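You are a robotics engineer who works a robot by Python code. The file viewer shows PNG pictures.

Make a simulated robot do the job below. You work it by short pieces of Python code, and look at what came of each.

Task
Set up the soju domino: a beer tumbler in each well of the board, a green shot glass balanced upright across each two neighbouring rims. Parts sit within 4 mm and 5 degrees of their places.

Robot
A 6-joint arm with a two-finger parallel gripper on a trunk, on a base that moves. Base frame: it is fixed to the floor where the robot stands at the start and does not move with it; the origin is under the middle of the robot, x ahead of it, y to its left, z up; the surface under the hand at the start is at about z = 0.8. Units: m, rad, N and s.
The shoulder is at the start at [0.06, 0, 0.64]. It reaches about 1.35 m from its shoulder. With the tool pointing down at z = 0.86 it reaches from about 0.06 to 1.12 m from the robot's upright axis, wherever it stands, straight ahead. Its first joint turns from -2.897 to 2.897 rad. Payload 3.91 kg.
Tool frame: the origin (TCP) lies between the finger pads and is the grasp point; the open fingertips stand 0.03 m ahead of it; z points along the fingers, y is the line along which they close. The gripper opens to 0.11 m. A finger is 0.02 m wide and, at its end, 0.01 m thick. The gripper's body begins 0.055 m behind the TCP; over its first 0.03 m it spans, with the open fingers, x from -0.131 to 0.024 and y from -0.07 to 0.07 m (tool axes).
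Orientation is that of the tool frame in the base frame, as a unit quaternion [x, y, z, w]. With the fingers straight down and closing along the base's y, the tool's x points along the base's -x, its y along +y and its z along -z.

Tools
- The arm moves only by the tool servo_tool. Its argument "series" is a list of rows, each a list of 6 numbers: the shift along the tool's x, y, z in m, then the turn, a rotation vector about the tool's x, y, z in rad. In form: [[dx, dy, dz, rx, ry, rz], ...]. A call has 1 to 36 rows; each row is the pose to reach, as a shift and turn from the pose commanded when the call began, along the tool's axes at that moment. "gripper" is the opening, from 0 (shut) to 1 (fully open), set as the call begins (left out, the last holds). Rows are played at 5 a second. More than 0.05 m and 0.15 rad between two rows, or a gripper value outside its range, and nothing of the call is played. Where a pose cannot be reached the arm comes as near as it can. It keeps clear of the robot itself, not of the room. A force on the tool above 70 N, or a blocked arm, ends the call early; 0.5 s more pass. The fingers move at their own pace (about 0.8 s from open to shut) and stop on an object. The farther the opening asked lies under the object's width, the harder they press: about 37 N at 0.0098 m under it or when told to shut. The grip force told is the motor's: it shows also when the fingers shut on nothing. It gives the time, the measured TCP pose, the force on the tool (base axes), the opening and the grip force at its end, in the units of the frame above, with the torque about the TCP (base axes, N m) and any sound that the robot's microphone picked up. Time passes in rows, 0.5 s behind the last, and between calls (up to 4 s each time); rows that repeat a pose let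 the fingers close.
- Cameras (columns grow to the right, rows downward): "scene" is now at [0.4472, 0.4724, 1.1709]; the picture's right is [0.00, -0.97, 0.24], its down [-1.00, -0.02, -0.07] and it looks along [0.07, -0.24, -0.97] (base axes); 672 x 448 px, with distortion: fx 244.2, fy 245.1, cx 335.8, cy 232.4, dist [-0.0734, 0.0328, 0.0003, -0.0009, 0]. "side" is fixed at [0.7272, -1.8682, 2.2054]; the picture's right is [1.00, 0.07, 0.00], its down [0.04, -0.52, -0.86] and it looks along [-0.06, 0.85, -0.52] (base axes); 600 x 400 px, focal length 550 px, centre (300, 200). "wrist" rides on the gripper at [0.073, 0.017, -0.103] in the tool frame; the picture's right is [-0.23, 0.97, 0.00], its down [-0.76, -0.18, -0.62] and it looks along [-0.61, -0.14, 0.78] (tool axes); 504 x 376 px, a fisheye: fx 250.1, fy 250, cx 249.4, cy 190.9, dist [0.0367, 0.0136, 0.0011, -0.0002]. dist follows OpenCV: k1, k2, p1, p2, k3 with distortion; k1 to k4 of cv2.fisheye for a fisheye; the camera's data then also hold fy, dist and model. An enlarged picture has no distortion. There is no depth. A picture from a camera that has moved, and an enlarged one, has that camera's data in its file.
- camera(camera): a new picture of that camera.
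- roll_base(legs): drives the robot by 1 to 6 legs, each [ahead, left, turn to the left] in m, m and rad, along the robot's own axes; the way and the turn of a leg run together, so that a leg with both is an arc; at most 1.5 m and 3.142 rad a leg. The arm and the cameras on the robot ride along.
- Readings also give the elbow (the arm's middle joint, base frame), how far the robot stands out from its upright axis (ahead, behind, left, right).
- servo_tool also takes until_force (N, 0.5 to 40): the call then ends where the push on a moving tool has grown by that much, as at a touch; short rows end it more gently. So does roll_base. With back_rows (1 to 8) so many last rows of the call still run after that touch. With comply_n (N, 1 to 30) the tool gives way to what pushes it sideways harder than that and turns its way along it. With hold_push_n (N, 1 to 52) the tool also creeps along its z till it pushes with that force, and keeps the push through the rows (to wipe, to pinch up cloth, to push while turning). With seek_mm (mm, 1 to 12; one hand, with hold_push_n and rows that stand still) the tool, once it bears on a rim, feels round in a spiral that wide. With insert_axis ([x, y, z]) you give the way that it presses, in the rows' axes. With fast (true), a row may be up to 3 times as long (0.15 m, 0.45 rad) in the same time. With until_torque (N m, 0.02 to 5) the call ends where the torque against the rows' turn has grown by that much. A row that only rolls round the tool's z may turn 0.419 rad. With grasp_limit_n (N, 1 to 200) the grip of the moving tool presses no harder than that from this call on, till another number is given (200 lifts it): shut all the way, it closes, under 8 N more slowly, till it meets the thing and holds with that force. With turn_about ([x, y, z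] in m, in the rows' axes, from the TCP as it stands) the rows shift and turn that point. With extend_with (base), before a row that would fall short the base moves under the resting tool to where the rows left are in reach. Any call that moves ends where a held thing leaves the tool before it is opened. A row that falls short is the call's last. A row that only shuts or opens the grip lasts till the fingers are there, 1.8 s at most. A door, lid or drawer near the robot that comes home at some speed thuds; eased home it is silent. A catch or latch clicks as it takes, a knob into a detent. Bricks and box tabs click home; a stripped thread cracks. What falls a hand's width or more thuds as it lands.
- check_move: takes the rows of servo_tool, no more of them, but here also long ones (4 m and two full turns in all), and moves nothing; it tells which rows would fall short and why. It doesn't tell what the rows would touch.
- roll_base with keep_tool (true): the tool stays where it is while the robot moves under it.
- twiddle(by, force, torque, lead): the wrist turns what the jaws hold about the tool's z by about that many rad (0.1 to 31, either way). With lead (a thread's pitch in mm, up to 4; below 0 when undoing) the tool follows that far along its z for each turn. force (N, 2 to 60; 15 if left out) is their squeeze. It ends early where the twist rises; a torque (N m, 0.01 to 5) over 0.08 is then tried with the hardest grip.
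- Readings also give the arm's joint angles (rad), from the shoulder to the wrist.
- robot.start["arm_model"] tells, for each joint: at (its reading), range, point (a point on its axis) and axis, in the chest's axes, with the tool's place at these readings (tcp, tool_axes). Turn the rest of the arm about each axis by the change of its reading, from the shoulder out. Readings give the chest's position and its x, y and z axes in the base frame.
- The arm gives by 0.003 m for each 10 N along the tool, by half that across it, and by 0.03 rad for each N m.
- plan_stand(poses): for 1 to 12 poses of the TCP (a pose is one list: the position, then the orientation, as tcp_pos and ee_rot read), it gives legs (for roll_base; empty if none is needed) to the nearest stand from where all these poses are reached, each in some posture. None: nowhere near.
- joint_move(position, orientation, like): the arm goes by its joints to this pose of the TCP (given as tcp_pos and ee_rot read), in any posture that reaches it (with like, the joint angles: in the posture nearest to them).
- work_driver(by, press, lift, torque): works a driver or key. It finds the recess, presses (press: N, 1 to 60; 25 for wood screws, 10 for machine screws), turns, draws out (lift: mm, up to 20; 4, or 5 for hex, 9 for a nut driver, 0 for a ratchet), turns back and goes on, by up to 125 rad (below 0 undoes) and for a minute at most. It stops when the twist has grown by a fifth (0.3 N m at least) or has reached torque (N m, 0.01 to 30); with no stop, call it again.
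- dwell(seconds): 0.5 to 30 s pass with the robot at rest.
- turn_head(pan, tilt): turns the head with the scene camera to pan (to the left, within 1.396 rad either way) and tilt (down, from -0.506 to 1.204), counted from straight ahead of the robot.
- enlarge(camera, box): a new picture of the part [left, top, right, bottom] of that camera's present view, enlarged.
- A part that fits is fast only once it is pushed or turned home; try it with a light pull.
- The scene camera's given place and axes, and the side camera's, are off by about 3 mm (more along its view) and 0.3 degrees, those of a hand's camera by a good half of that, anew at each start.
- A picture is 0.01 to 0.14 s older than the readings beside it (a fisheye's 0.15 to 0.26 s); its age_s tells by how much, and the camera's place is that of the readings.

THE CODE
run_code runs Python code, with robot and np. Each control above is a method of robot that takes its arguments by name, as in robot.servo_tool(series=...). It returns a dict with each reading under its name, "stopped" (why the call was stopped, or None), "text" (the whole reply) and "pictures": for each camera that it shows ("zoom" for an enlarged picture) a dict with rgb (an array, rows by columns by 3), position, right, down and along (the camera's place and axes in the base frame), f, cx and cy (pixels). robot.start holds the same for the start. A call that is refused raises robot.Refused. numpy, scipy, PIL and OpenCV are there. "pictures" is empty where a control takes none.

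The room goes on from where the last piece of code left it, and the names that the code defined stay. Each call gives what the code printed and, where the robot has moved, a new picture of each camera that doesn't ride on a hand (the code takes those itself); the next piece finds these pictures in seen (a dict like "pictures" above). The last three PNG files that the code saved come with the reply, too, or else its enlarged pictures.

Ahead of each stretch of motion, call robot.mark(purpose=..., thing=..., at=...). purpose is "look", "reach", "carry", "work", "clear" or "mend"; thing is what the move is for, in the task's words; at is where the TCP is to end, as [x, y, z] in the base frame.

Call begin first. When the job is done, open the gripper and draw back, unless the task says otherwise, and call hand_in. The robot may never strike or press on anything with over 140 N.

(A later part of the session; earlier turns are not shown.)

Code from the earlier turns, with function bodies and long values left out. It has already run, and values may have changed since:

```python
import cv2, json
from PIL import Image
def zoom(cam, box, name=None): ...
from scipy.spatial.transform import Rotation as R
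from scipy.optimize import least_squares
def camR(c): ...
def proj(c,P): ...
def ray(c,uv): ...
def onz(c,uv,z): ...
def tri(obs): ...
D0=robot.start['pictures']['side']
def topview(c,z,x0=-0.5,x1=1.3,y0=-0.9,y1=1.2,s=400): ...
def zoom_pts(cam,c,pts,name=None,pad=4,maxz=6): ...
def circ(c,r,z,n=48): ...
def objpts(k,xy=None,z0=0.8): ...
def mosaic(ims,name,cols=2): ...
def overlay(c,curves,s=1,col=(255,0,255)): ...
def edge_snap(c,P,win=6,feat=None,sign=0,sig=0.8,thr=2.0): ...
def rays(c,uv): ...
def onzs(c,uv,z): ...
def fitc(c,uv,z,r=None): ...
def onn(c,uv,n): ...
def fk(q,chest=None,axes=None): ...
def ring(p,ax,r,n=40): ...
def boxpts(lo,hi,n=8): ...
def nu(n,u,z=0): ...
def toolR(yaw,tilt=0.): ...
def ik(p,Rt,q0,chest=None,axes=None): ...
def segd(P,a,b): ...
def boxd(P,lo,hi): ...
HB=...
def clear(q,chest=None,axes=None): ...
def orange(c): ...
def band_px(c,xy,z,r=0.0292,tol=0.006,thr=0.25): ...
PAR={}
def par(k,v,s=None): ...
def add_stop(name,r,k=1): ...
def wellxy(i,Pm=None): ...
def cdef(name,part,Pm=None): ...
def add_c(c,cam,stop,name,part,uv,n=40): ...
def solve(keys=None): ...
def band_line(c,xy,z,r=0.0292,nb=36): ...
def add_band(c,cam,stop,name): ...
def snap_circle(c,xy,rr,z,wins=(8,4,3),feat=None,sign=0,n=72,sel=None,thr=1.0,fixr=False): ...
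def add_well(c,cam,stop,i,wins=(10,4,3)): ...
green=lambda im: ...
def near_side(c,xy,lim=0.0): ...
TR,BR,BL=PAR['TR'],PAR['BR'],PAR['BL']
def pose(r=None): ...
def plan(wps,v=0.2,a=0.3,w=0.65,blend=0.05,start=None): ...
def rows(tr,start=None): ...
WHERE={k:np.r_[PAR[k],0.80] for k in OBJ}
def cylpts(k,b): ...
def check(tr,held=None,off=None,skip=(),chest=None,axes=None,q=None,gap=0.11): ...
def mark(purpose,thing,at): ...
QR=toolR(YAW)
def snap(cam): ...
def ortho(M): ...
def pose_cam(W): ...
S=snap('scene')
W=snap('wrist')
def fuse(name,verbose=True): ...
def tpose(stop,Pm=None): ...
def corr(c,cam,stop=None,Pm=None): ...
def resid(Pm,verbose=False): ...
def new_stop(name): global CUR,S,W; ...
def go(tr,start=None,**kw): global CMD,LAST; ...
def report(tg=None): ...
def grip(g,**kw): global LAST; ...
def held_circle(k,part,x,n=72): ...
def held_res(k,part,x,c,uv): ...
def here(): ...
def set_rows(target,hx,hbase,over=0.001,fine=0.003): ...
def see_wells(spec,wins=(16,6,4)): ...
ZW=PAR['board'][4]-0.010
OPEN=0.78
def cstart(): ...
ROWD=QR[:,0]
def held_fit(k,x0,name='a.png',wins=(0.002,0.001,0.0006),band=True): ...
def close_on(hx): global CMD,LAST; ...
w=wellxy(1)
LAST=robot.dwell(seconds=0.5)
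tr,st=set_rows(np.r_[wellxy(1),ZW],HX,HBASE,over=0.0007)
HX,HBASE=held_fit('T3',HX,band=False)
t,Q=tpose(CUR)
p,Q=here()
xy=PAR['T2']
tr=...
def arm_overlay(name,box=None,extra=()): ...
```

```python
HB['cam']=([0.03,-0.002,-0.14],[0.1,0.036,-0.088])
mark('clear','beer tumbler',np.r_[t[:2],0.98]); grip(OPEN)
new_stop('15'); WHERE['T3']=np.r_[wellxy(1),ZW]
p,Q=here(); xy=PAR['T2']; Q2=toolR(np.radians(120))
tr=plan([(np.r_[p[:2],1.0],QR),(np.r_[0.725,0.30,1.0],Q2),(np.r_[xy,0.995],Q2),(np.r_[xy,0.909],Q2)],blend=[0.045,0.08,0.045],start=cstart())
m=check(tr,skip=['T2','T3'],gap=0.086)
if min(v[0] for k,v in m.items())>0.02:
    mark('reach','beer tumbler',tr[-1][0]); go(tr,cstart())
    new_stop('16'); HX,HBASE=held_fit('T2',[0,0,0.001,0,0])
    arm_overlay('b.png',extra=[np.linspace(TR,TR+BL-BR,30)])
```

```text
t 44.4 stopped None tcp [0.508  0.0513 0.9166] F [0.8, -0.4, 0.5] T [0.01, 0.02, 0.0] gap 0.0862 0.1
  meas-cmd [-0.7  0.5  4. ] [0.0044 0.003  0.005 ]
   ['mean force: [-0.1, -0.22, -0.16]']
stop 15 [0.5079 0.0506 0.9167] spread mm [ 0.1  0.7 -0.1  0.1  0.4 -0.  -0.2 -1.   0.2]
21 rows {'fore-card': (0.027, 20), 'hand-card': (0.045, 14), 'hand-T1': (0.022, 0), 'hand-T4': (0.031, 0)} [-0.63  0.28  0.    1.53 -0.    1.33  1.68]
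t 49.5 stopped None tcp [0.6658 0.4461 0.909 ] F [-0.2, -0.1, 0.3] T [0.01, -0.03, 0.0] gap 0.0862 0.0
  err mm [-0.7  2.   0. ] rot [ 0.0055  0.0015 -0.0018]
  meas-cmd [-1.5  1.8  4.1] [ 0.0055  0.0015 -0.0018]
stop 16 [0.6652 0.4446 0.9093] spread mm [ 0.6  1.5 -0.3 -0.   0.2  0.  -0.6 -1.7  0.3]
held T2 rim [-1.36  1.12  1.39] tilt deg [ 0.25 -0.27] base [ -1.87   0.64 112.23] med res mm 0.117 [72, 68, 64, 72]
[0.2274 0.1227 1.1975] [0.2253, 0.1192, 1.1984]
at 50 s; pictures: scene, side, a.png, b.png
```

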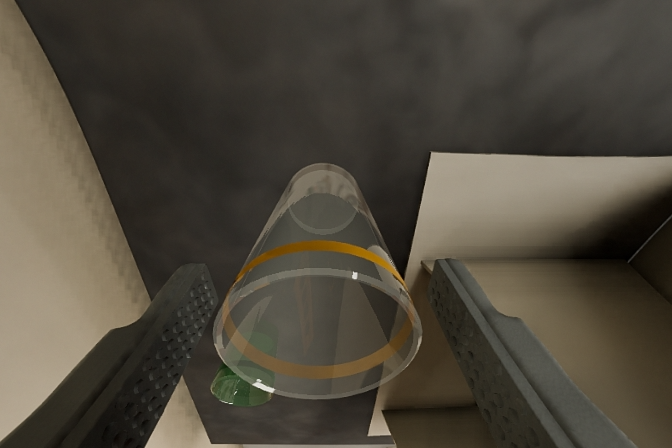

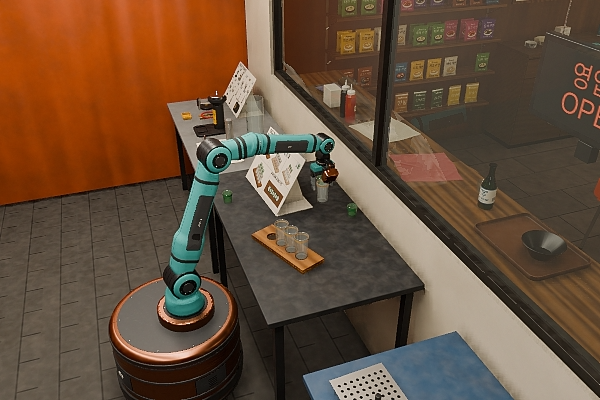

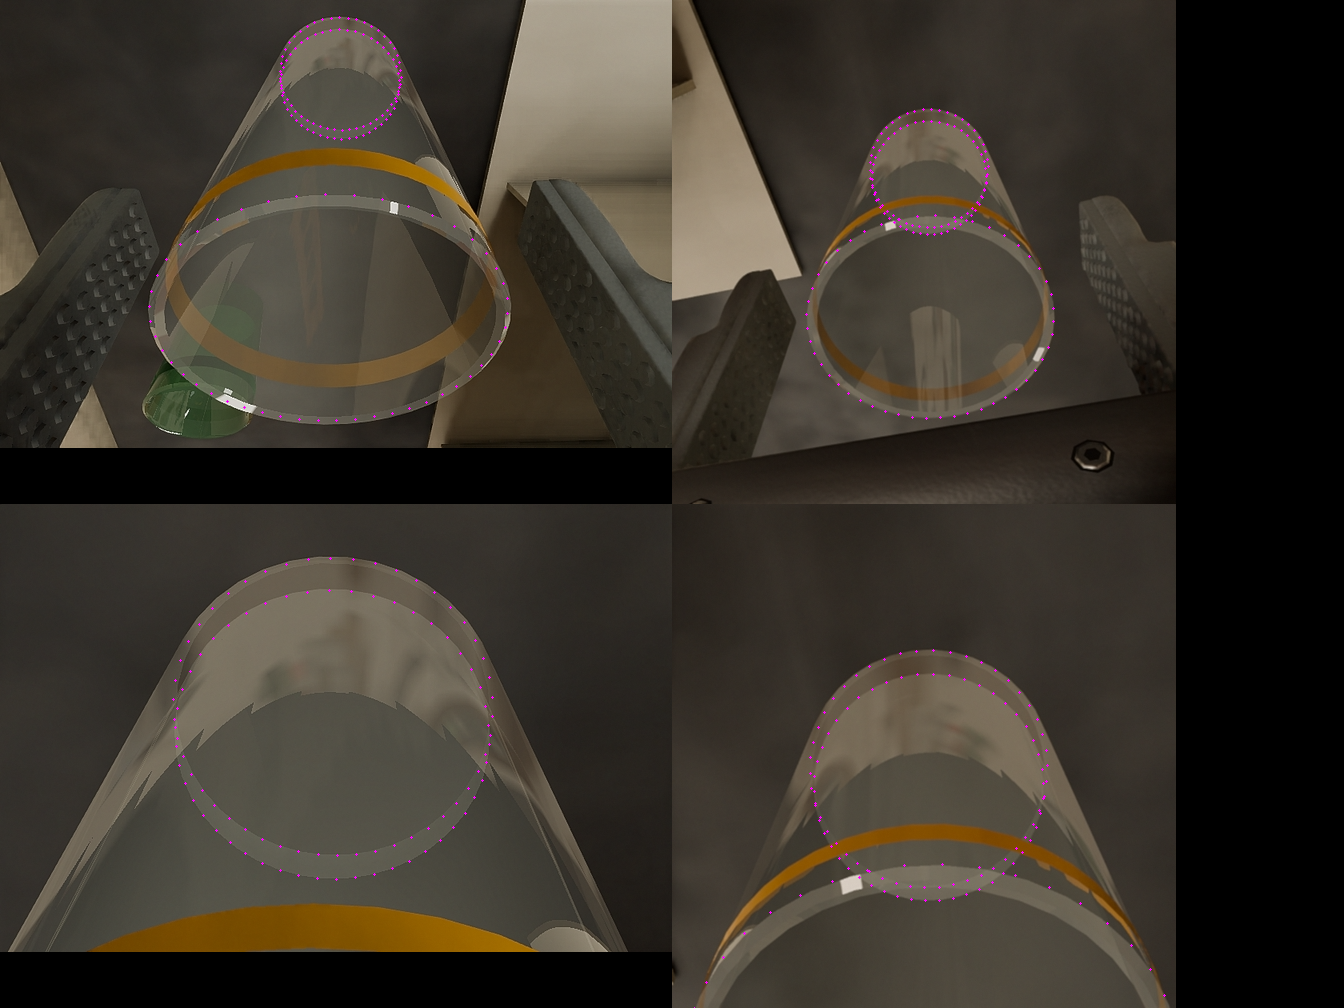

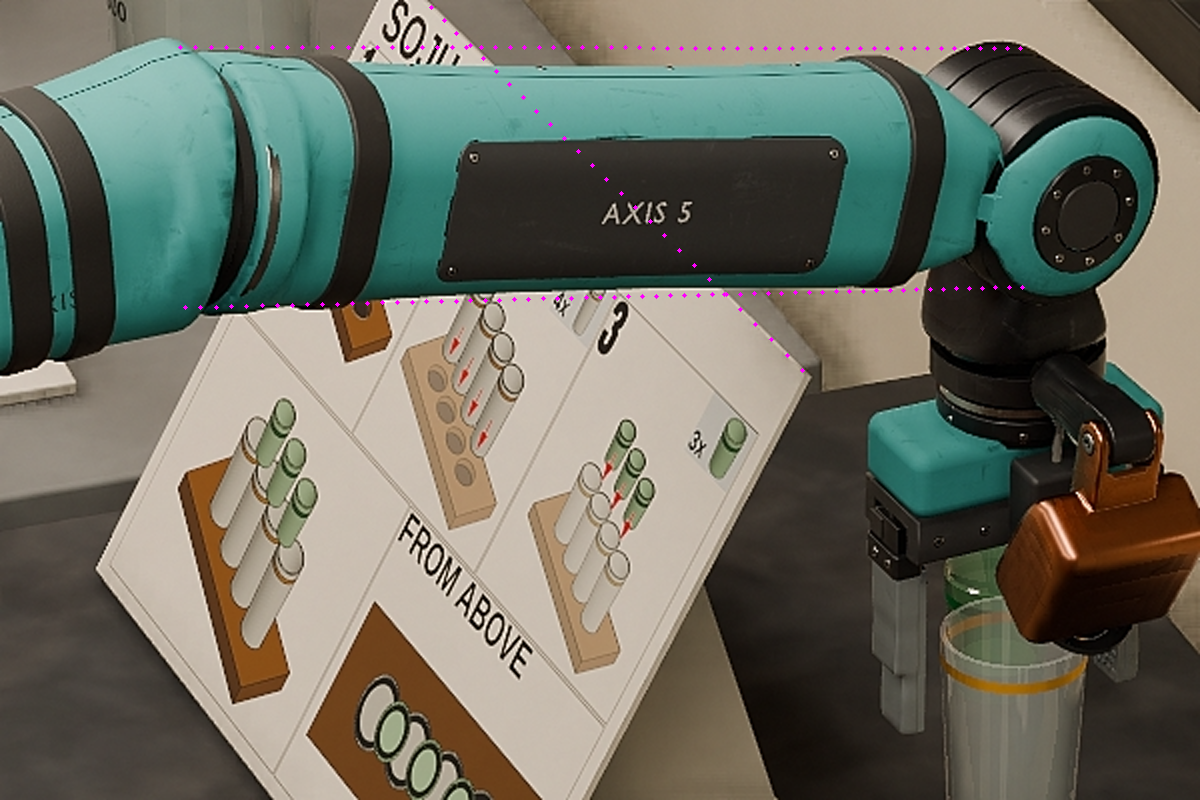

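```python
S16,W16=S,W
zG2=zoom_pts('scene',corr(S,'scene',CUR),objpts('G2',PAR['G2']),pad=8)
mark('reach','beer tumbler',here()[0]); grip(0.0)
p,Q=here(); w=wellxy(0)-(QR@HBASE)[:2]*[1,1]; ZP=PAR['board'][4]+0.010+HBASE[2]
tr=plan([(np.r_[p[:2],0.985],Q2),(np.r_[0.725,0.26,0.985],Q2),(np.r_[w,0.985]+ROWD*0.022,QR),(np.r_[w,ZP]+ROWD*0.001,QR)],blend=[0.05,0.09,0.034],start=cstart())
m=check(tr,held='T2',off=HBASE[2],gap=0.06)
if 0.057<LAST['finger_gap']<0.062 and LAST['grip_force']>12 and min(v[0] for k,v in m.items() if k!='held-T3')>0.02:
    mark('carry','beer tumbler',np.r_[w,0.924]); go(tr,cstart())
    new_stop('17'); HX[1]=0.0003; HX,HBASE=held_fit('T2',HX,band=False)
    see_wells(dict(scene=[1,0],wrist=[0])); solve(['s_'+CUR,'board']); resid(PAR,CUR)
    t,Q=tpose(CUR); print('base',t+Q@HBASE,'rim',t+Q@HX[:3],'well',wellxy(0),PAR['s_'+CUR])
```

```text
t 51.2 stopped None tcp [0.6661 0.4456 0.9095] F [0.2, -0.8, -0.8] T [-0.04, 0.01, -0.03] gap 0.0595 18.5
  meas-cmd [-1.2  1.3  4.6] [ 0.002   0.0035 -0.0018]
   ['mean force: [0.04, -0.13, 0.12]']
20 rows {'fore-card': (0.032, 0), 'hand-card': (0.04, 4), 'hand-T1': (0.053, 19), 'hand-T3': (0.025, 19), 'held-card': (0.043, 0), 'held-T3': (0.008, 19)} [-0.24 -0.3   0.    2.09 -0.    1.36  1.01]
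t 56.2 stopped None tcp [0.4604 0.0948 0.944 ] F [0.1, -0.7, -1.3] T [0.01, 0.01, 0.0] gap 0.0596 17.9
  err mm [ 0.1 -0.9 -0.3] rot [ 0.0052  0.0022 -0.0013]
  meas-cmd [-2.1 -0.6  4.1] [ 0.0052  0.0022 -0.0013]
stop 17 [0.4601 0.0946 0.9436] spread mm [ 0.3  0.2  0.4  0.5  0.5  0.3 -0.8 -0.7 -0.7]
held T2 rim [-0.52  0.28  1.8 ] tilt deg [-0.22 -0.19] base [ -0.9    0.71 112.64] med res mm 0.125 [67, 70, 71, 72]
scene 17 well 1 72 mean 0.12 rms 0.21 mm
scene 17 well 0 48 mean 0.08 rms 0.14 mm
wrist 17 well 0 62 mean -0.07 rms 0.21 mm
base [0.4618 0.0949 0.8315] rim [0.4614 0.0945 0.9423] well [0.4628 0.0942] [ 0.0007 -0.      0.0005  0.     -0.0002  0.0002]
at 56 s; pictures: scene, side, a.png
```

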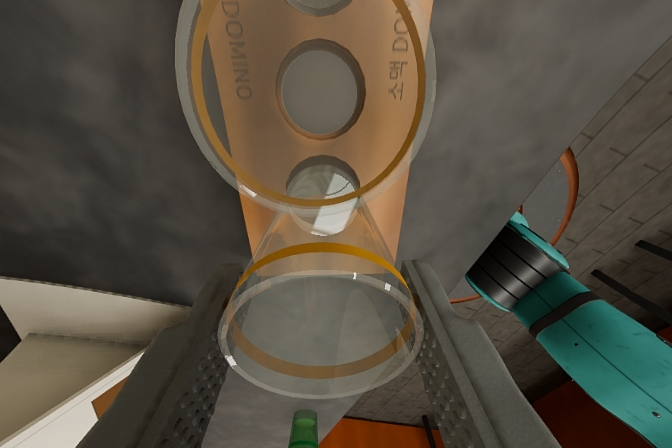

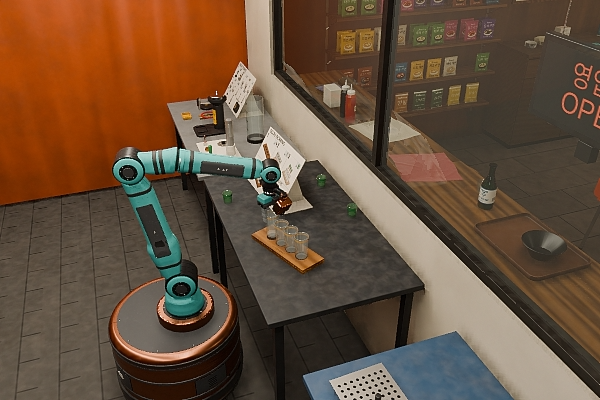

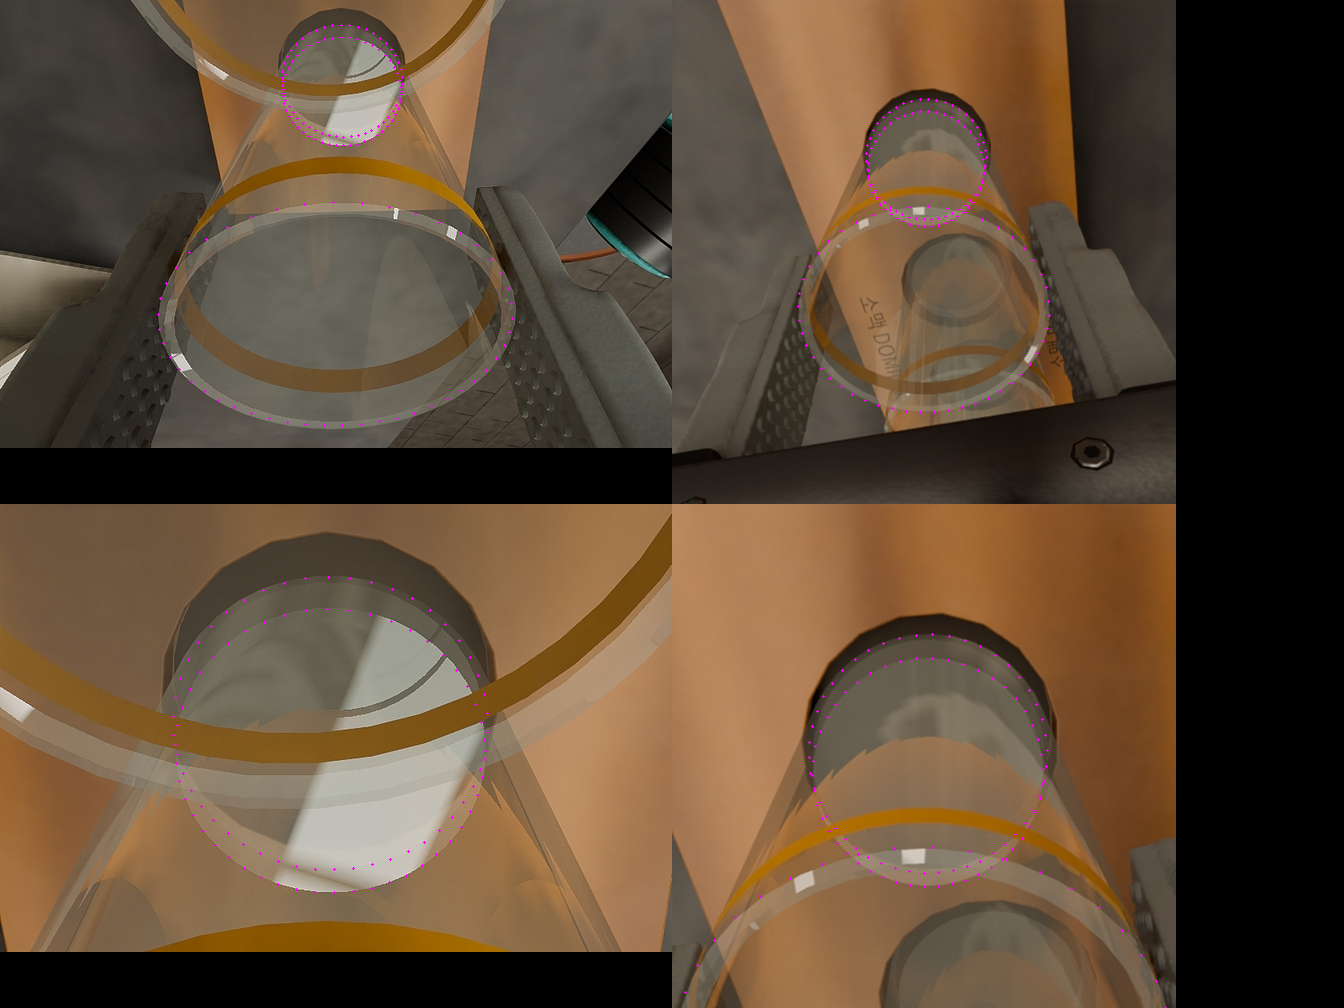

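```python
tr,st=set_rows(np.r_[wellxy(0),ZW],HX,HBASE,over=0.0007)
mark('carry','beer tumbler',tr[-1][0]); go(tr,st,until_force=4)
new_stop('18'); HX,HBASE=held_fit('T2',HX,band=False)
see_wells(dict(scene=[1,0],wrist=[0])); solve(['s_'+CUR,'board'])
t,Q=tpose(CUR); print('base',t+Q@HBASE,'rim',t+Q@HX[:3],'well',wellxy(0),ZW)
p,Q=here(); xy=PAR['G1']
tr=plan([(np.r_[p[:2],1.0],QR),(np.r_[xy,0.94],QR),(np.r_[xy,0.858],QR)],blend=[0.04,0.045],start=cstart())
m=check(tr,skip=['T2','G1'],gap=0.086); print(robot.check_move(series=rows(tr,cstart()))['text'])
```

```text
correction mm [  1.   -0.7 -19.4] turn [-0.0041  0.004   0.    ] 11 rows
t 58.6 stopped None tcp [0.462  0.0959 0.9241] F [0.1, 0.7, 0.7] T [0.02, 0.04, 0.01] gap 0.0596 18.2
  err mm [-0.3  1.6  0. ] rot [ 0.0056 -0.003   0.0013]
  meas-cmd [-1.9  0.9  4.2] [ 0.0093 -0.0018 -0.0013]
stop 18 [0.4622 0.0947 0.924 ] spread mm [-0.2  1.2  0.1  0.4 -0.1 -0.1 -0.2 -1.1 -0. ]
held T2 rim [-0.55  0.25  1.73] tilt deg [-0.24 -0.17] base [ -0.87   0.72 112.57] med res mm 0.118 [72, 70, 72, 72]
base [0.4637 0.0948 0.8115] rim [0.4633 0.0942 0.9223] well [0.4628 0.0942] 0.8121092706340068
20 rows {'hand-T1': (0.038, 0), 'hand-T3': (0.023, 1)} [-1.22 -0.24  0.    2.2   0.    1.19  2.  ]
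every row is in reach
at 59 s; pictures: scene, side, a.png
```

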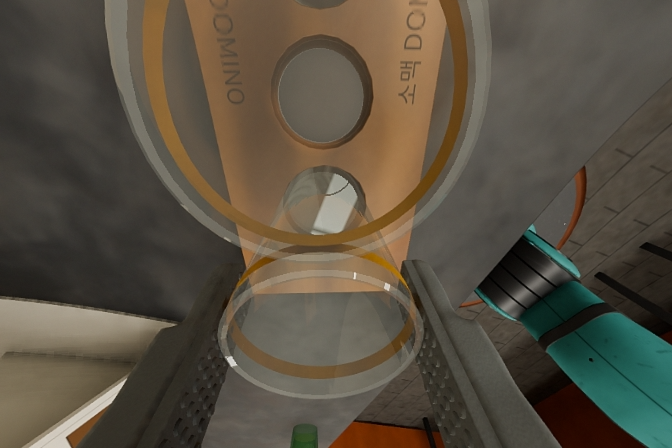

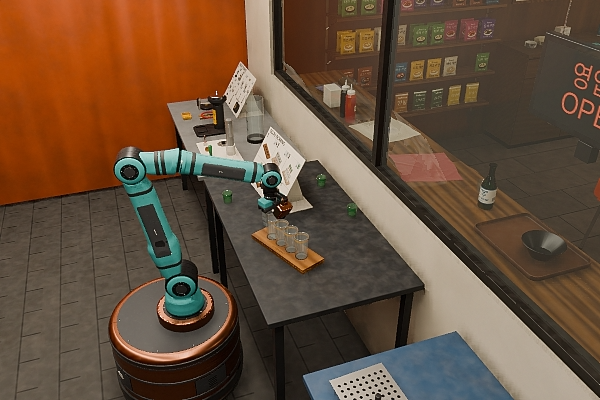

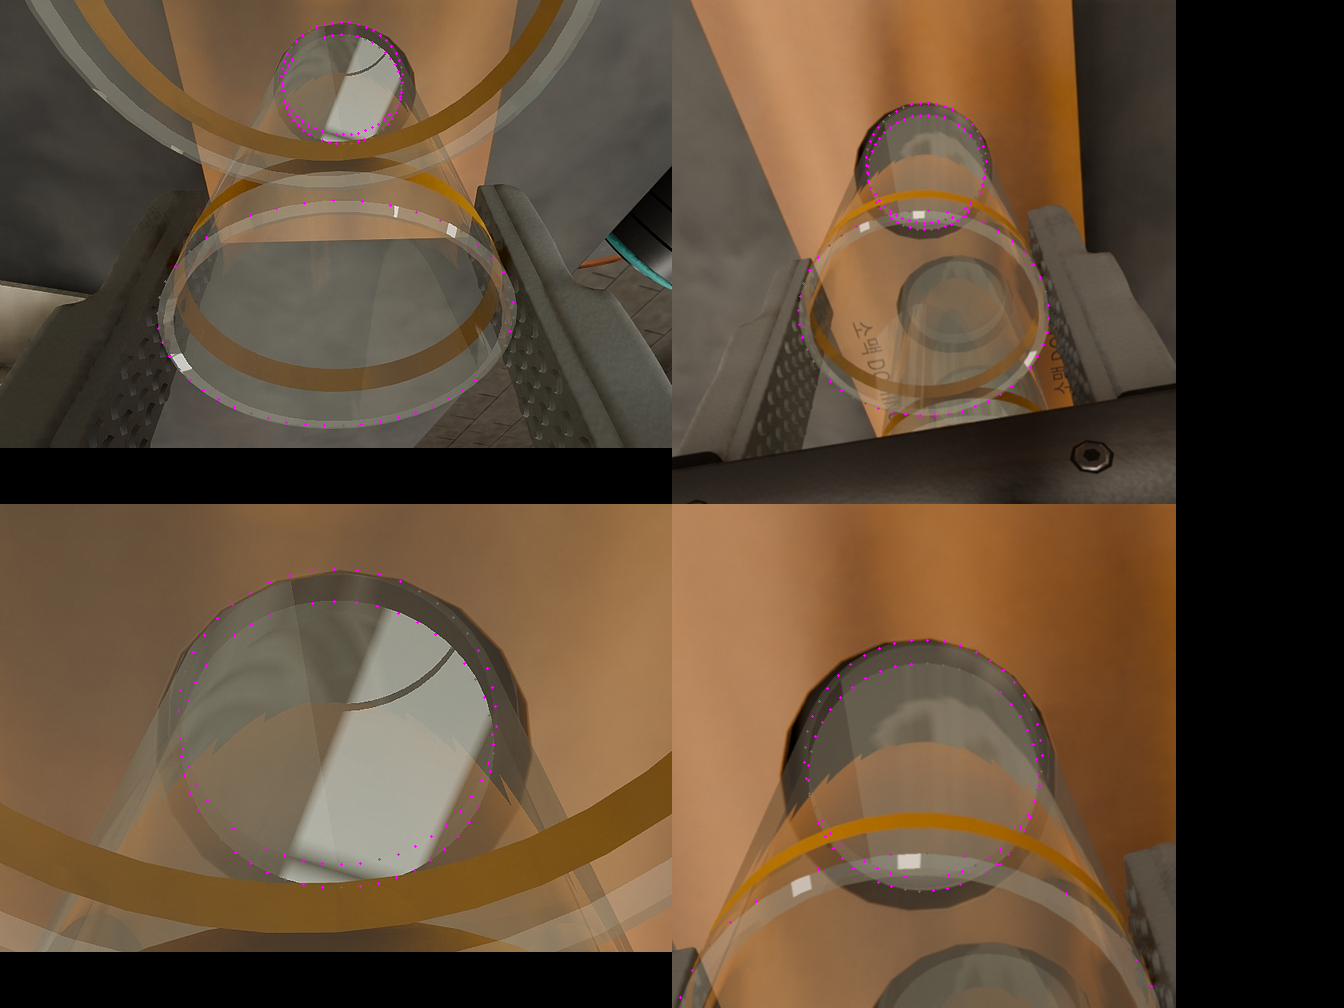

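```python
mark('clear','beer tumbler',np.r_[t[:2],0.98]); grip(OPEN)
new_stop('19'); WHERE['T2']=np.r_[wellxy(0),ZW]; HX,HBASE=held_fit('T2',HX,None,band=False)
p,Q=here(); xy=PAR['G1']
tr=plan([(np.r_[p[:2],1.0],QR),(np.r_[xy,0.94],QR),(np.r_[xy,0.861],QR)],blend=[0.04,0.045],start=cstart())
mark('reach','green shot glass',tr[-1][0]); go(tr,cstart())
new_stop('20'); t,Q=tpose(CUR); x0=Q.T@(np.r_[xy,0.853]-t); print(x0)
HX,HBASE=held_fit('G1',np.r_[x0,0,0],wins=(0.003,0.0015,0.0008))
```

```text
t 59.2 stopped None tcp [0.4634 0.0955 0.923 ] F [0.8, 0.0, 0.4] T [0.0, -0.01, 0.03] gap 0.0854 0.2
  meas-cmd [-0.5  0.5  3.1] [ 0.0016  0.0057 -0.0013]
   ['mean force: [-0.15, 0.33, 0.86]']
stop 19 [0.4632 0.0944 0.9222] spread mm [ 0.2  1.1  0.8 -0.3 -0.4  0.7  0.1 -0.7 -1.5]
held T2 rim [0.18 1.28 0.85] tilt deg [-0.19 -0.26] base [ -0.33   1.64 111.69] med res mm 0.118 [72, 70, 69, 72]
t 63.7 stopped None tcp [0.2042 0.4049 0.8635] F [-0.3, 0.6, 0.7] T [-0.02, 0.0, -0.01] gap 0.0854 0.1
  err mm [-0.9  2.1  2.5] rot [ 0.0041  0.0048 -0.0031]
  meas-cmd [-1.6  1.4  4.8] [ 0.0041  0.0048 -0.0031]
stop 20 [0.2041 0.4038 0.8638] spread mm [ 0.1  1.1 -0.3 -0.3  0.3 -0.   0.2 -1.3  0.3]
[-0.0014 -0.      0.0108]
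held G1 rim [-1.68  0.34 11.06] tilt deg [ 0.02 -0.94] base [-2.59  0.32 66.51] med res mm 0.151 [33, 43, 47, 35]
at 64 s; pictures: scene, side, a.png
```

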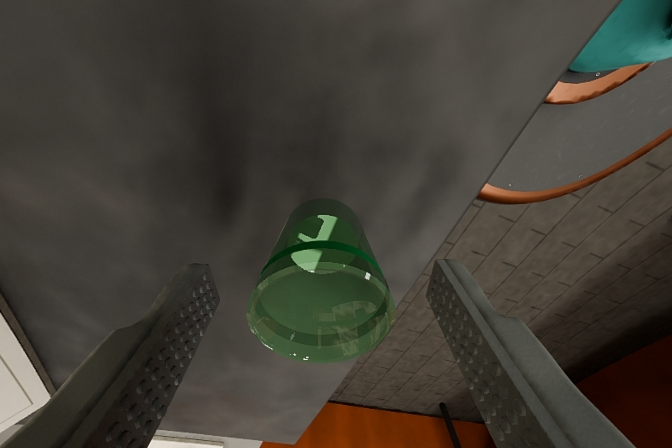

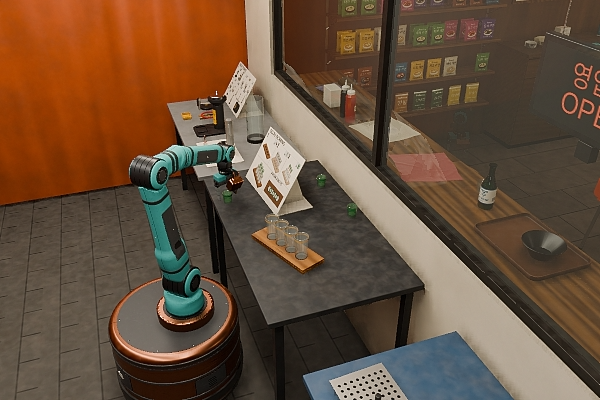

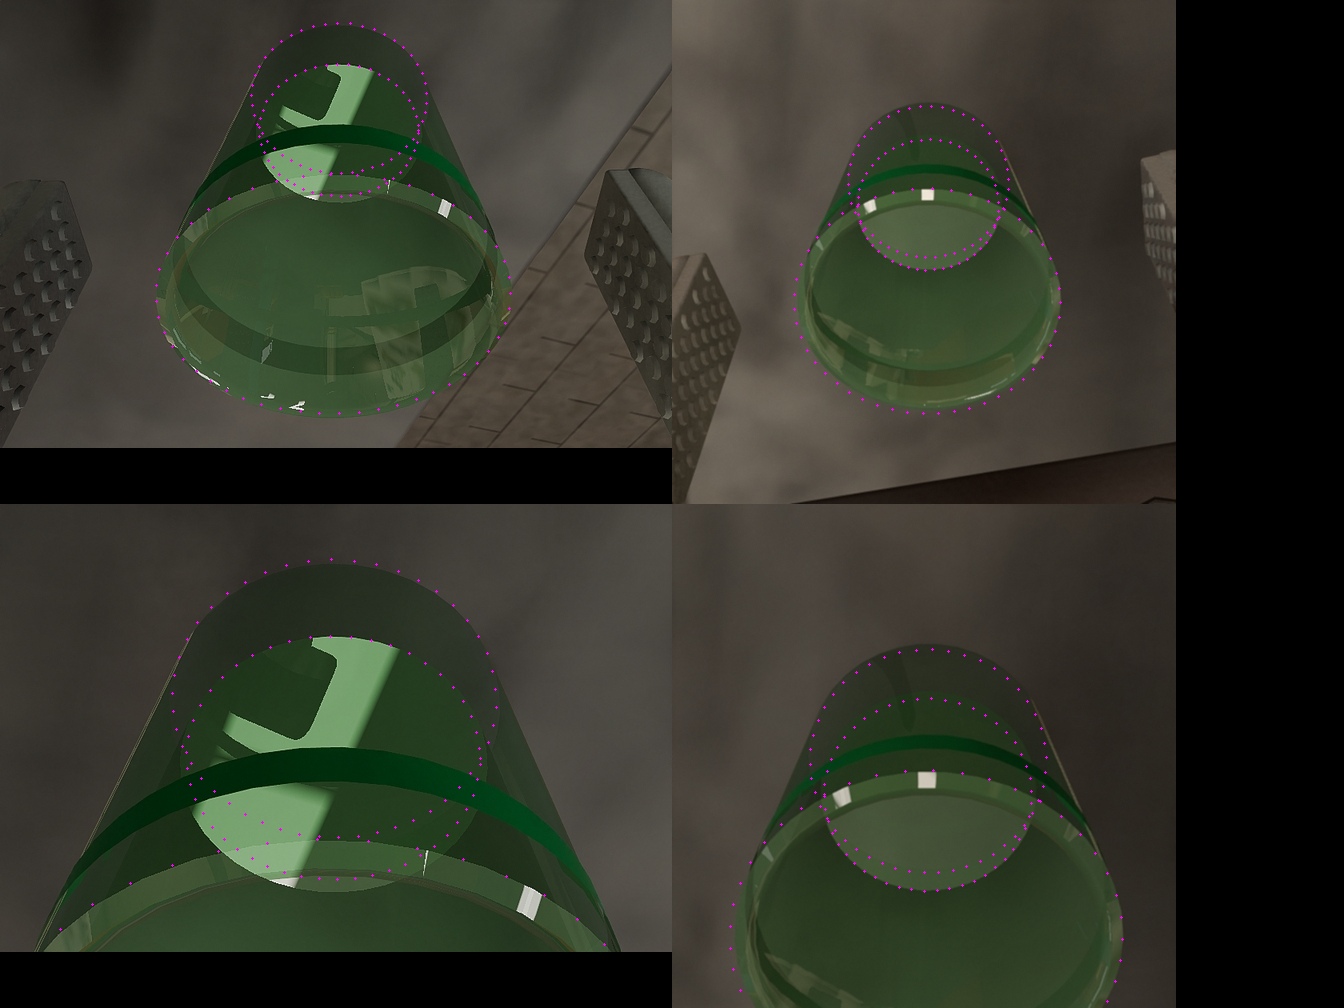

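```python
grn=lambda im:200*(im[...,1]-0.5*(im[...,0]+im[...,2]))/(im[...,1]+15)
gch=lambda im:im[...,1]
def g_obs(views,x,wn,k='G1'):
    zs,zw,zb,zbw=views; ob=[]
    for c,p,feat,side,kk in [(zb,'floor',grn,1,1),(zb,'floor',gch,-1,1),(zbw,'floor',grn,1,1),(zbw,'floor',gch,-1,1),(zb,'base',grn,1,1),(zbw,'base',grn,1,1),
                             (zs,'rim',grn,-1,.7),(zs,'rim',gch,1,.7),(zw,'rim',grn,-1,.7),(zw,'rim',gch,1,.7)]:
        P=held_circle(k,p,x); px=kk*wn*c['f']/((P.mean(0)-c['position'])@c['along'])
        uv,idx=edge_snap(c,P,max(px,2.5),feat,-1,sig=1.2,thr=0.8)
        if len(uv)==0: continue
        d=c['position'][:2]-P.mean(0)[:2]; d/=np.linalg.norm(d); e=P[idx,:2]-P.mean(0)[:2]; cs=side*(e@d)/np.linalg.norm(e,axis=1)
        uv=uv[cs>(0.3 if p=='base' else 0.05)]
        if len(uv): ob.append((c,p,uv))
    return ob
def g_fit(x0,name='a.png',wins=(0.003,0.0015,0.0008),shape=False,k='G1'):
    x=np.array(x0,float); St,Wt=corr(S,'scene','tool'),corr(W,'wrist','tool')
    allp=np.vstack([held_circle(k,p,x) for p in('rim','base')]); bp=np.vstack([held_circle(k,p,x) for p in('floor','base')])
    views=[corr(zoom_pts(cam,c,P,pad=pd),cam,'tool') for cam,c,P,pd in [('scene',St,allp,14),('wrist',Wt,allp,10),('scene',St,bp,14),('wrist',Wt,bp,14)]]
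    for wn in wins:
        ob=g_obs(views,x,wn)
        def f(y):
            if shape:
                PAR['Grim']=y[3:5].copy(); PAR['Gfloor']=y[5:7].copy(); PAR['Gbase']=y[7:8].copy(); y=np.r_[y[:3],x[3:]]
            return np.concatenate([held_res(k,p,y,c,uv) for c,p,uv in ob])/2e-4
        y0=np.r_[x[:3],PAR['Grim'],PAR['Gfloor'],PAR['Gbase']] if shape else x
        s=least_squares(f,y0,loss='cauchy',x_scale=1e-3 if shape else [1e-3]*3+[1e-2]*2); f(s.x); x=np.r_[s.x[:3],x[3:]] if shape else s.x
    base=held_circle(k,'base',x).mean(0)
    print('shot rim',np.round(x[:3]*1e3,2),'tilt deg',np.round(np.degrees(x[3:]),2),'base',np.round(base*1e3,2),'med res mm',round(np.median(np.abs(s.fun))*0.2,3),[len(o[2]) for o in ob])
    if name: mosaic([overlay(c,[held_circle(k,p,x,48) for p in('rim','floor','base')]) for c in views],name)
    return x,base
new_stop('20'); t,Q=tpose(CUR); dn=Q.T@[0,0,-1.]
HX,HBASE=g_fit(np.r_[HX[:3],-dn[1],dn[0]],shape=True,wins=(0.002,0.001,0.0007)); print(PAR['Grim'],PAR['Gfloor'],PAR['Gbase'],t+Q@HBASE)
HX,HBASE=g_fit(HX,None)
```

```text
stop 20 [0.2041 0.4038 0.8638] spread mm [ 0.1  1.1 -0.3 -0.3  0.3 -0.   0.2 -1.3  0.3]
shot rim [-1.53  0.52 11.08] tilt deg [-0.05 -0.24] base [-1.76  0.57 66.92] med res mm 0.108 [34, 30, 34, 35, 29, 29, 34, 30, 35, 34]
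[0.0558 0.0239] [0.0128 0.0166] [0.0192] [0.2055 0.4031 0.7969]
shot rim [-1.54  0.6  11.08] tilt deg [ 0.1  -0.18] base [-1.72  0.5  66.92] med res mm 0.121 [34, 30, 34, 35, 29, 29, 34, 30, 35, 34]
at 64 s; pictures: a.png
```

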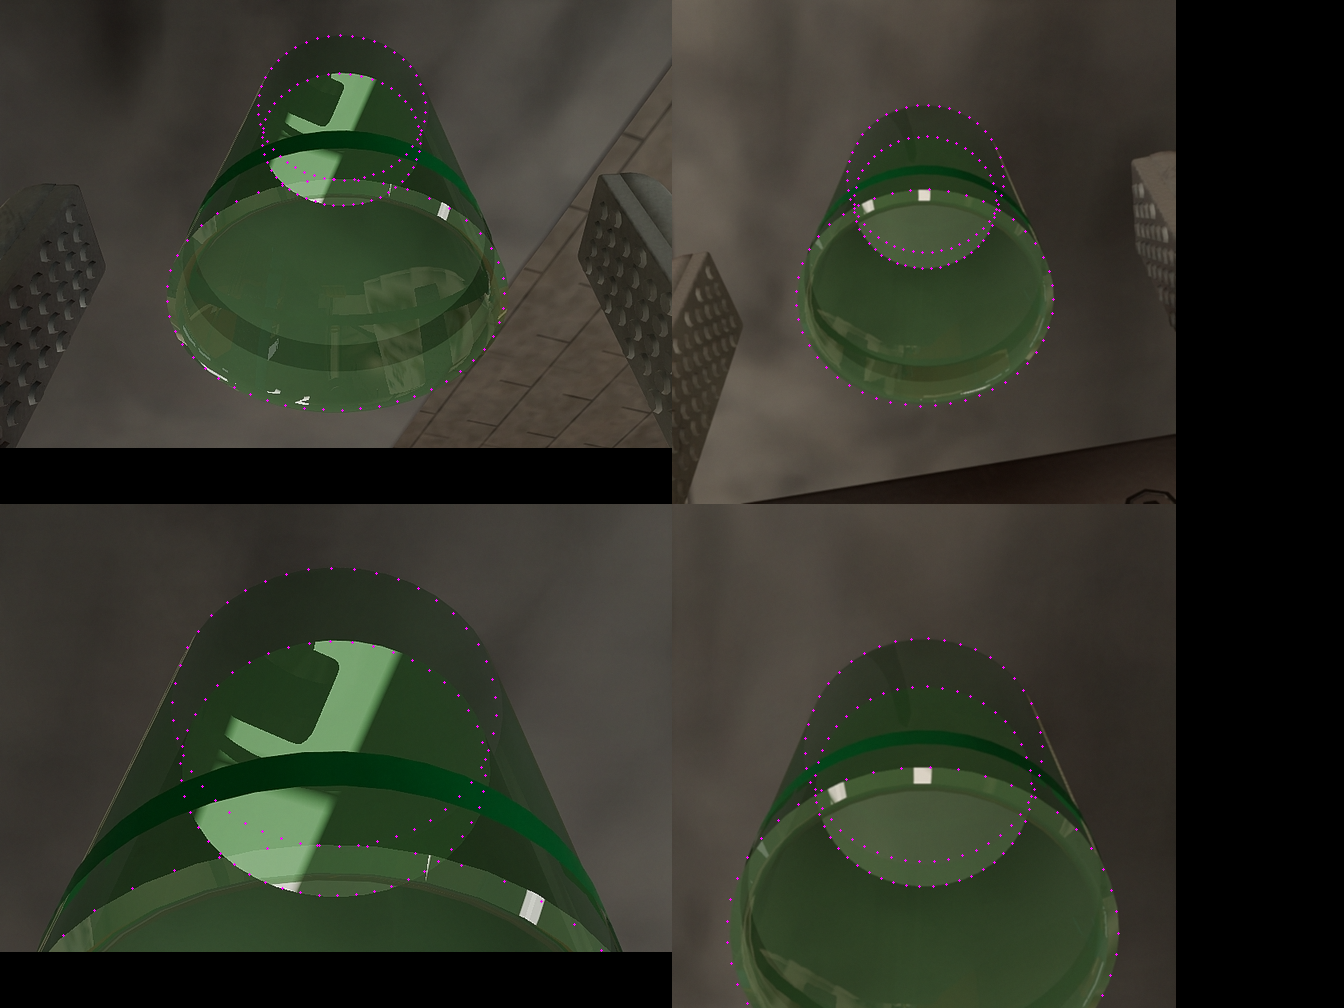

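```python
SEAT=['T2','T3','T1','T4']
for i,k in enumerate(SEAT): par('Tw%d'%i,np.r_[wellxy(i),ZW-0.0004],[0.0015,0.0015,0.0004])
def seat(i): 
    b=(PAR['Tw%d'%i]+PAR['Tw%d'%(i+1)])/2; return b+[0,0,PAR['Trim'][0]]
mark('reach','green shot glass',here()[0]); grip(0.0)
p,Q=here(); s_=seat(0); w=s_[:2]-(QR@HBASE)[:2]; ZP=s_[2]+0.010+HBASE[2]
tr=plan([(np.r_[p[:2],0.95],QR),(np.r_[w,1.045]+ROWD*0.15,QR),(np.r_[w,1.045],QR),(np.r_[w,ZP],QR)],blend=[0.06,0.08,0.035],start=cstart())
m=check(tr,held='G1',off=HBASE[2],gap=0.048)
if 0.045<LAST['finger_gap']<0.050 and LAST['grip_force']>12:
    mark('carry','green shot glass',np.r_[w,ZP-0.01]); go(tr,cstart())
    new_stop('21'); HX,HBASE=g_fit(HX)
```

```text
t 65.8 stopped None tcp [0.2044 0.4051 0.863 ] F [-0.4, -1.2, 0.1] T [-0.01, 0.0, -0.02] gap 0.0471 16.5
  meas-cmd [-1.4  1.6  4.3] [ 0.0023  0.0056 -0.0031]
   ['mean force: [-0.2, 0.07, 0.22]']
19 rows {'hand-T2': (0.047, 18), 'hand-T3': (0.047, 18), 'held-T1': (0.048, 18), 'held-T2': (0.012, 18), 'held-T3': (0.012, 18)} [-0.17 -0.28  0.    1.96 -0.    1.45  0.95]
t 69.9 stopped None tcp [0.4838 0.0708 0.9984] F [-0.6, 0.5, -1.3] T [-0.03, 0.0, 0.0] gap 0.0471 16.1
  err mm [ 0.  -2.3 -1.1] rot [ 0.0023  0.0056 -0.0031]
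  meas-cmd [-1.7 -1.9  4.1] [ 0.0023  0.0056 -0.0031]
stop 21 [0.4834 0.0707 0.9984] spread mm [ 0.4  0.1  0.  -0.   1.   0.2 -0.4 -1.1 -0.2]
shot rim [-0.98  0.21 10.05] tilt deg [ 0.13 -0.22] base [-1.2   0.08 65.89] med res mm 0.098 [32, 28, 33, 35, 29, 29, 35, 34, 35, 35]
at 70 s; pictures: scene, side, a.png
```

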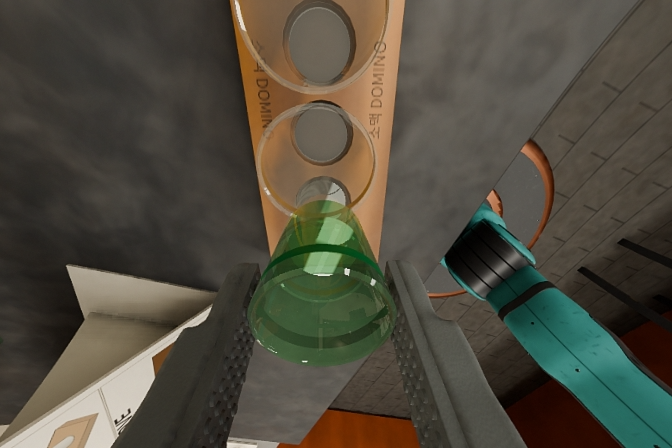

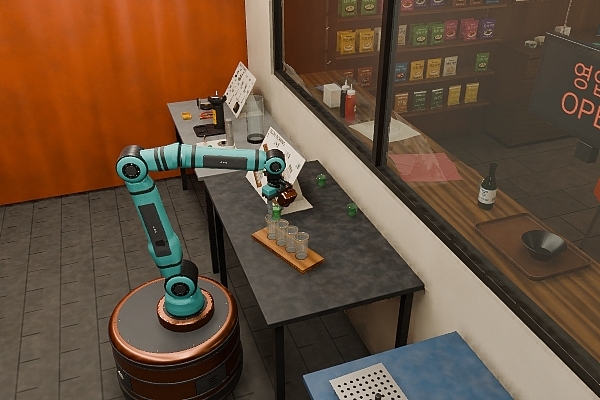

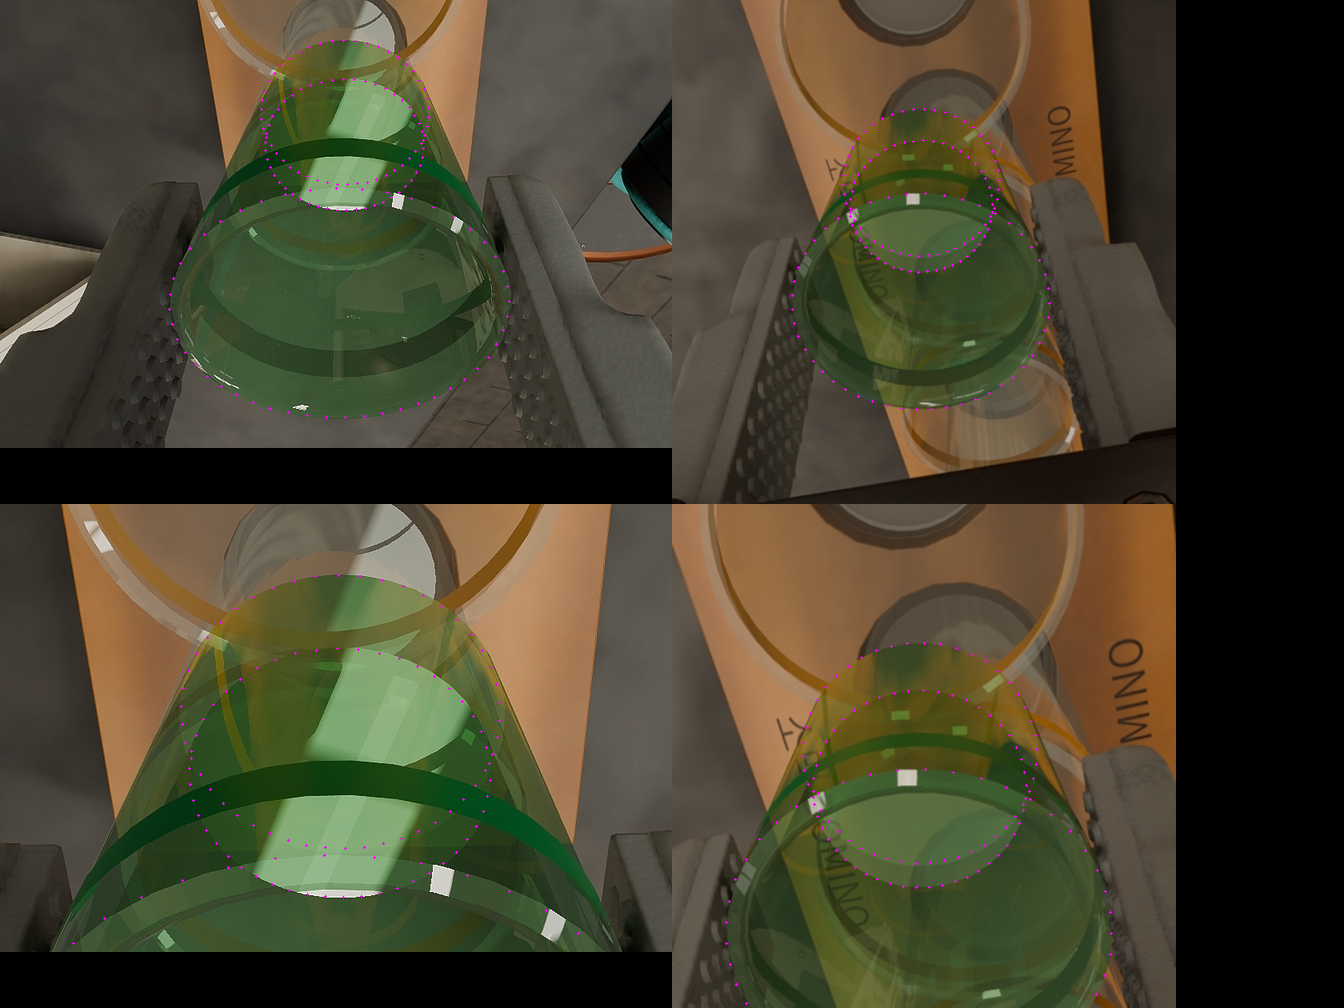

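```python
blu=lambda im:im[...,2]
def see_rims(spec,name='a.png',wins=(0.0016,0.0008,0.0005)):
    ims=[]
    for cam,ws in spec.items():
        c=S if cam=='scene' else W
        for i in ws:
            k='Tw%d'%i; d=cdef(k,'rim'); zc=zoom_pts(cam,corr(c,cam,CUR),circ(*d),pad=8); cc=corr(zc,cam,CUR)
            sc=cc['f']/((np.r_[d[0],d[2]]-cc['position'])@cc['along'])
            uv,x=snap_circle(cc,*d,[max(wn*sc,2.5) for wn in wins],blu,-1,thr=1.2,fixr=True); add_c(zc,cam,CUR,k,'rim',uv); ims.append(overlay(zc,[uv]))
    if name: mosaic(ims[:4],name)
new_stop('21'); HX,HBASE=g_fit(HX,None)
see_wells(dict(scene=[3,2],wrist=[0]),wins=(10,5,3)); solve(['s_'+CUR,'board'])
see_rims(dict(scene=[1,2],wrist=[0,2]))
TW=['Tw%d'%i for i in range(4)]
solve(['s_'+CUR,'board']+TW); resid(PAR,CUR)
for i,k in enumerate(TW): print(k,PAR[k],np.round((PAR[k][:2]-wellxy(i))*1e3,1))
t,Q=tpose(CUR); print('base',t+Q@HBASE,'rim',t+Q@HX[:3],'seat',seat(0),PAR['s_'+CUR])
```

```text
stop 21 [0.4834 0.0707 0.9984] spread mm [ 0.4  0.1  0.  -0.   1.   0.2 -0.4 -1.1 -0.2]
shot rim [-0.98  0.25 10.05] tilt deg [ 0.18 -0.22] base [-1.2   0.07 65.89] med res mm 0.102 [32, 28, 33, 35, 29, 29, 35, 34, 35, 35]
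few well 3 scene
scene 21 well 2 63 mean 0.15 rms 0.29 mm
wrist 21 well 0 71 mean -0.13 rms 0.24 mm
scene 21 Tw1 rim 58 mean 0.07 rms 0.10 mm
scene 21 Tw2 rim 34 mean 0.02 rms 0.29 mm
wrist 21 Tw0 rim 64 mean -0.07 rms 0.18 mm
wrist 21 Tw2 rim 43 mean 0.12 rms 0.22 mm
Tw0 [0.4638 0.0949 0.8113] [1.  0.8]
Tw1 [0.5079 0.0513 0.8123] [-0.  1.]
Tw2 [0.5523 0.0071 0.8105] [-0.7  0.8]
Tw3 [ 0.5981 -0.0376  0.8117] [-0.  0.]
base [0.4842 0.071  0.9337] rim [0.4844 0.0711 0.9895] seat [0.4859 0.0731 0.9227] [0.0002 0.0009 0.0012 0.0011 0.0003 0.0002]
at 70 s; pictures: a.png
```

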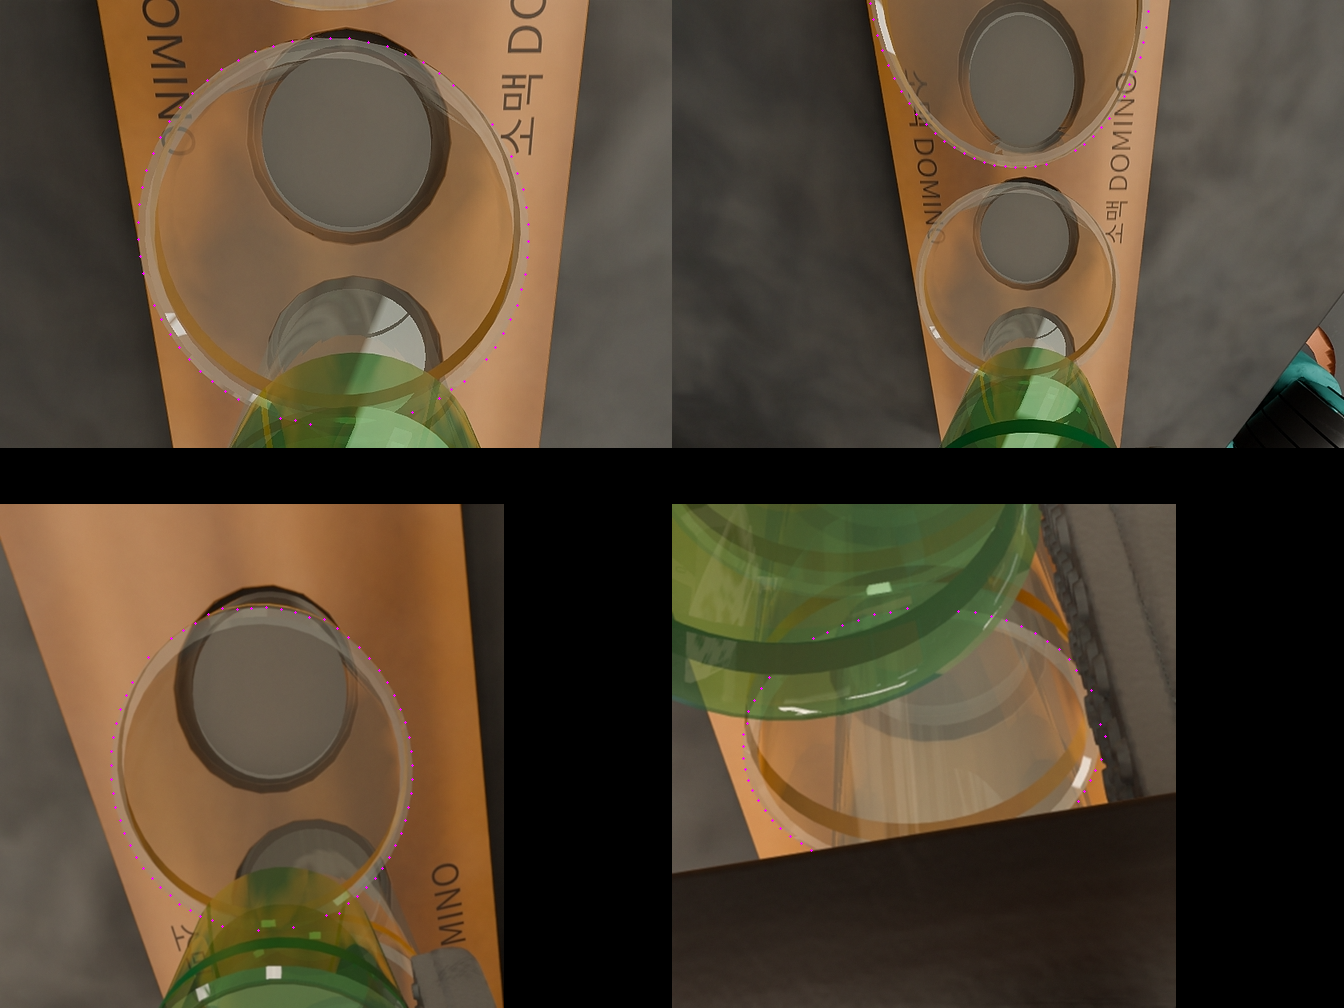

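```python
def seat_target(i):
    s=seat(i); s[:2]=0.5*s[:2]+0.25*(wellxy(i)+wellxy(i+1)); return s
tr,st=set_rows(seat_target(0),HX,HBASE,over=0.0008)
mark('carry','green shot glass',tr[-1][0]); go(tr,st,until_force=3)
new_stop('22'); HX,HBASE=g_fit(HX,'b.png',wins=(0.0015,0.0008))
see_rims(dict(scene=[1],wrist=[0]),None); solve(['s_'+CUR]); resid(PAR,CUR)
t,Q=tpose(CUR); print('base',t+Q@HBASE,'rim',t+Q@HX[:3],'seat',seat(0),PAR['s_'+CUR])
def side_row(name='a.png'):
    c=zoom('side',[240,198,340,265]); Image.fromarray(cv2.resize(c['rgb'],None,fx=2,fy=2,interpolation=cv2.INTER_CUBIC)).save(name); return c
side_row()
```

```text
correction mm [  1.5   1.6 -11. ] turn [ 0.0016 -0.0047  0.    ] 9 rows
t 72.0 stopped None tcp [0.4869 0.0733 0.9875] F [-0.6, 0.3, 1.7] T [-0.03, 0.03, 0.02] gap 0.0471 16.0
  err mm [ 2.2  0.2 -0.3] rot [-0.002  -0.004   0.0016]
  meas-cmd [ 0.2 -0.9  5. ] [ 0.0014  0.0014 -0.0013]
stop 22 [0.4861 0.073  0.9875] spread mm [ 0.8  0.3  0.  -0.   0.6 -0.2 -0.8 -0.9  0.1]
shot rim [-0.98  0.24 10.02] tilt deg [ 0.2  -0.22] base [-1.2   0.05 65.86] med res mm 0.118 [30, 28, 34, 35, 29, 29, 35, 35, 35, 35]
scene 22 Tw1 rim 57 mean -0.10 rms 0.14 mm
wrist 22 Tw0 rim 61 mean 0.02 rms 0.12 mm
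base [0.4875 0.0732 0.9217] rim [0.4871 0.0734 0.9775] seat [0.4859 0.0731 0.9227] [ 0.0002  0.0008  0.      0.0002 -0.0002  0.0001]
at 72 s; pictures: scene, side, b.png, a.png
```

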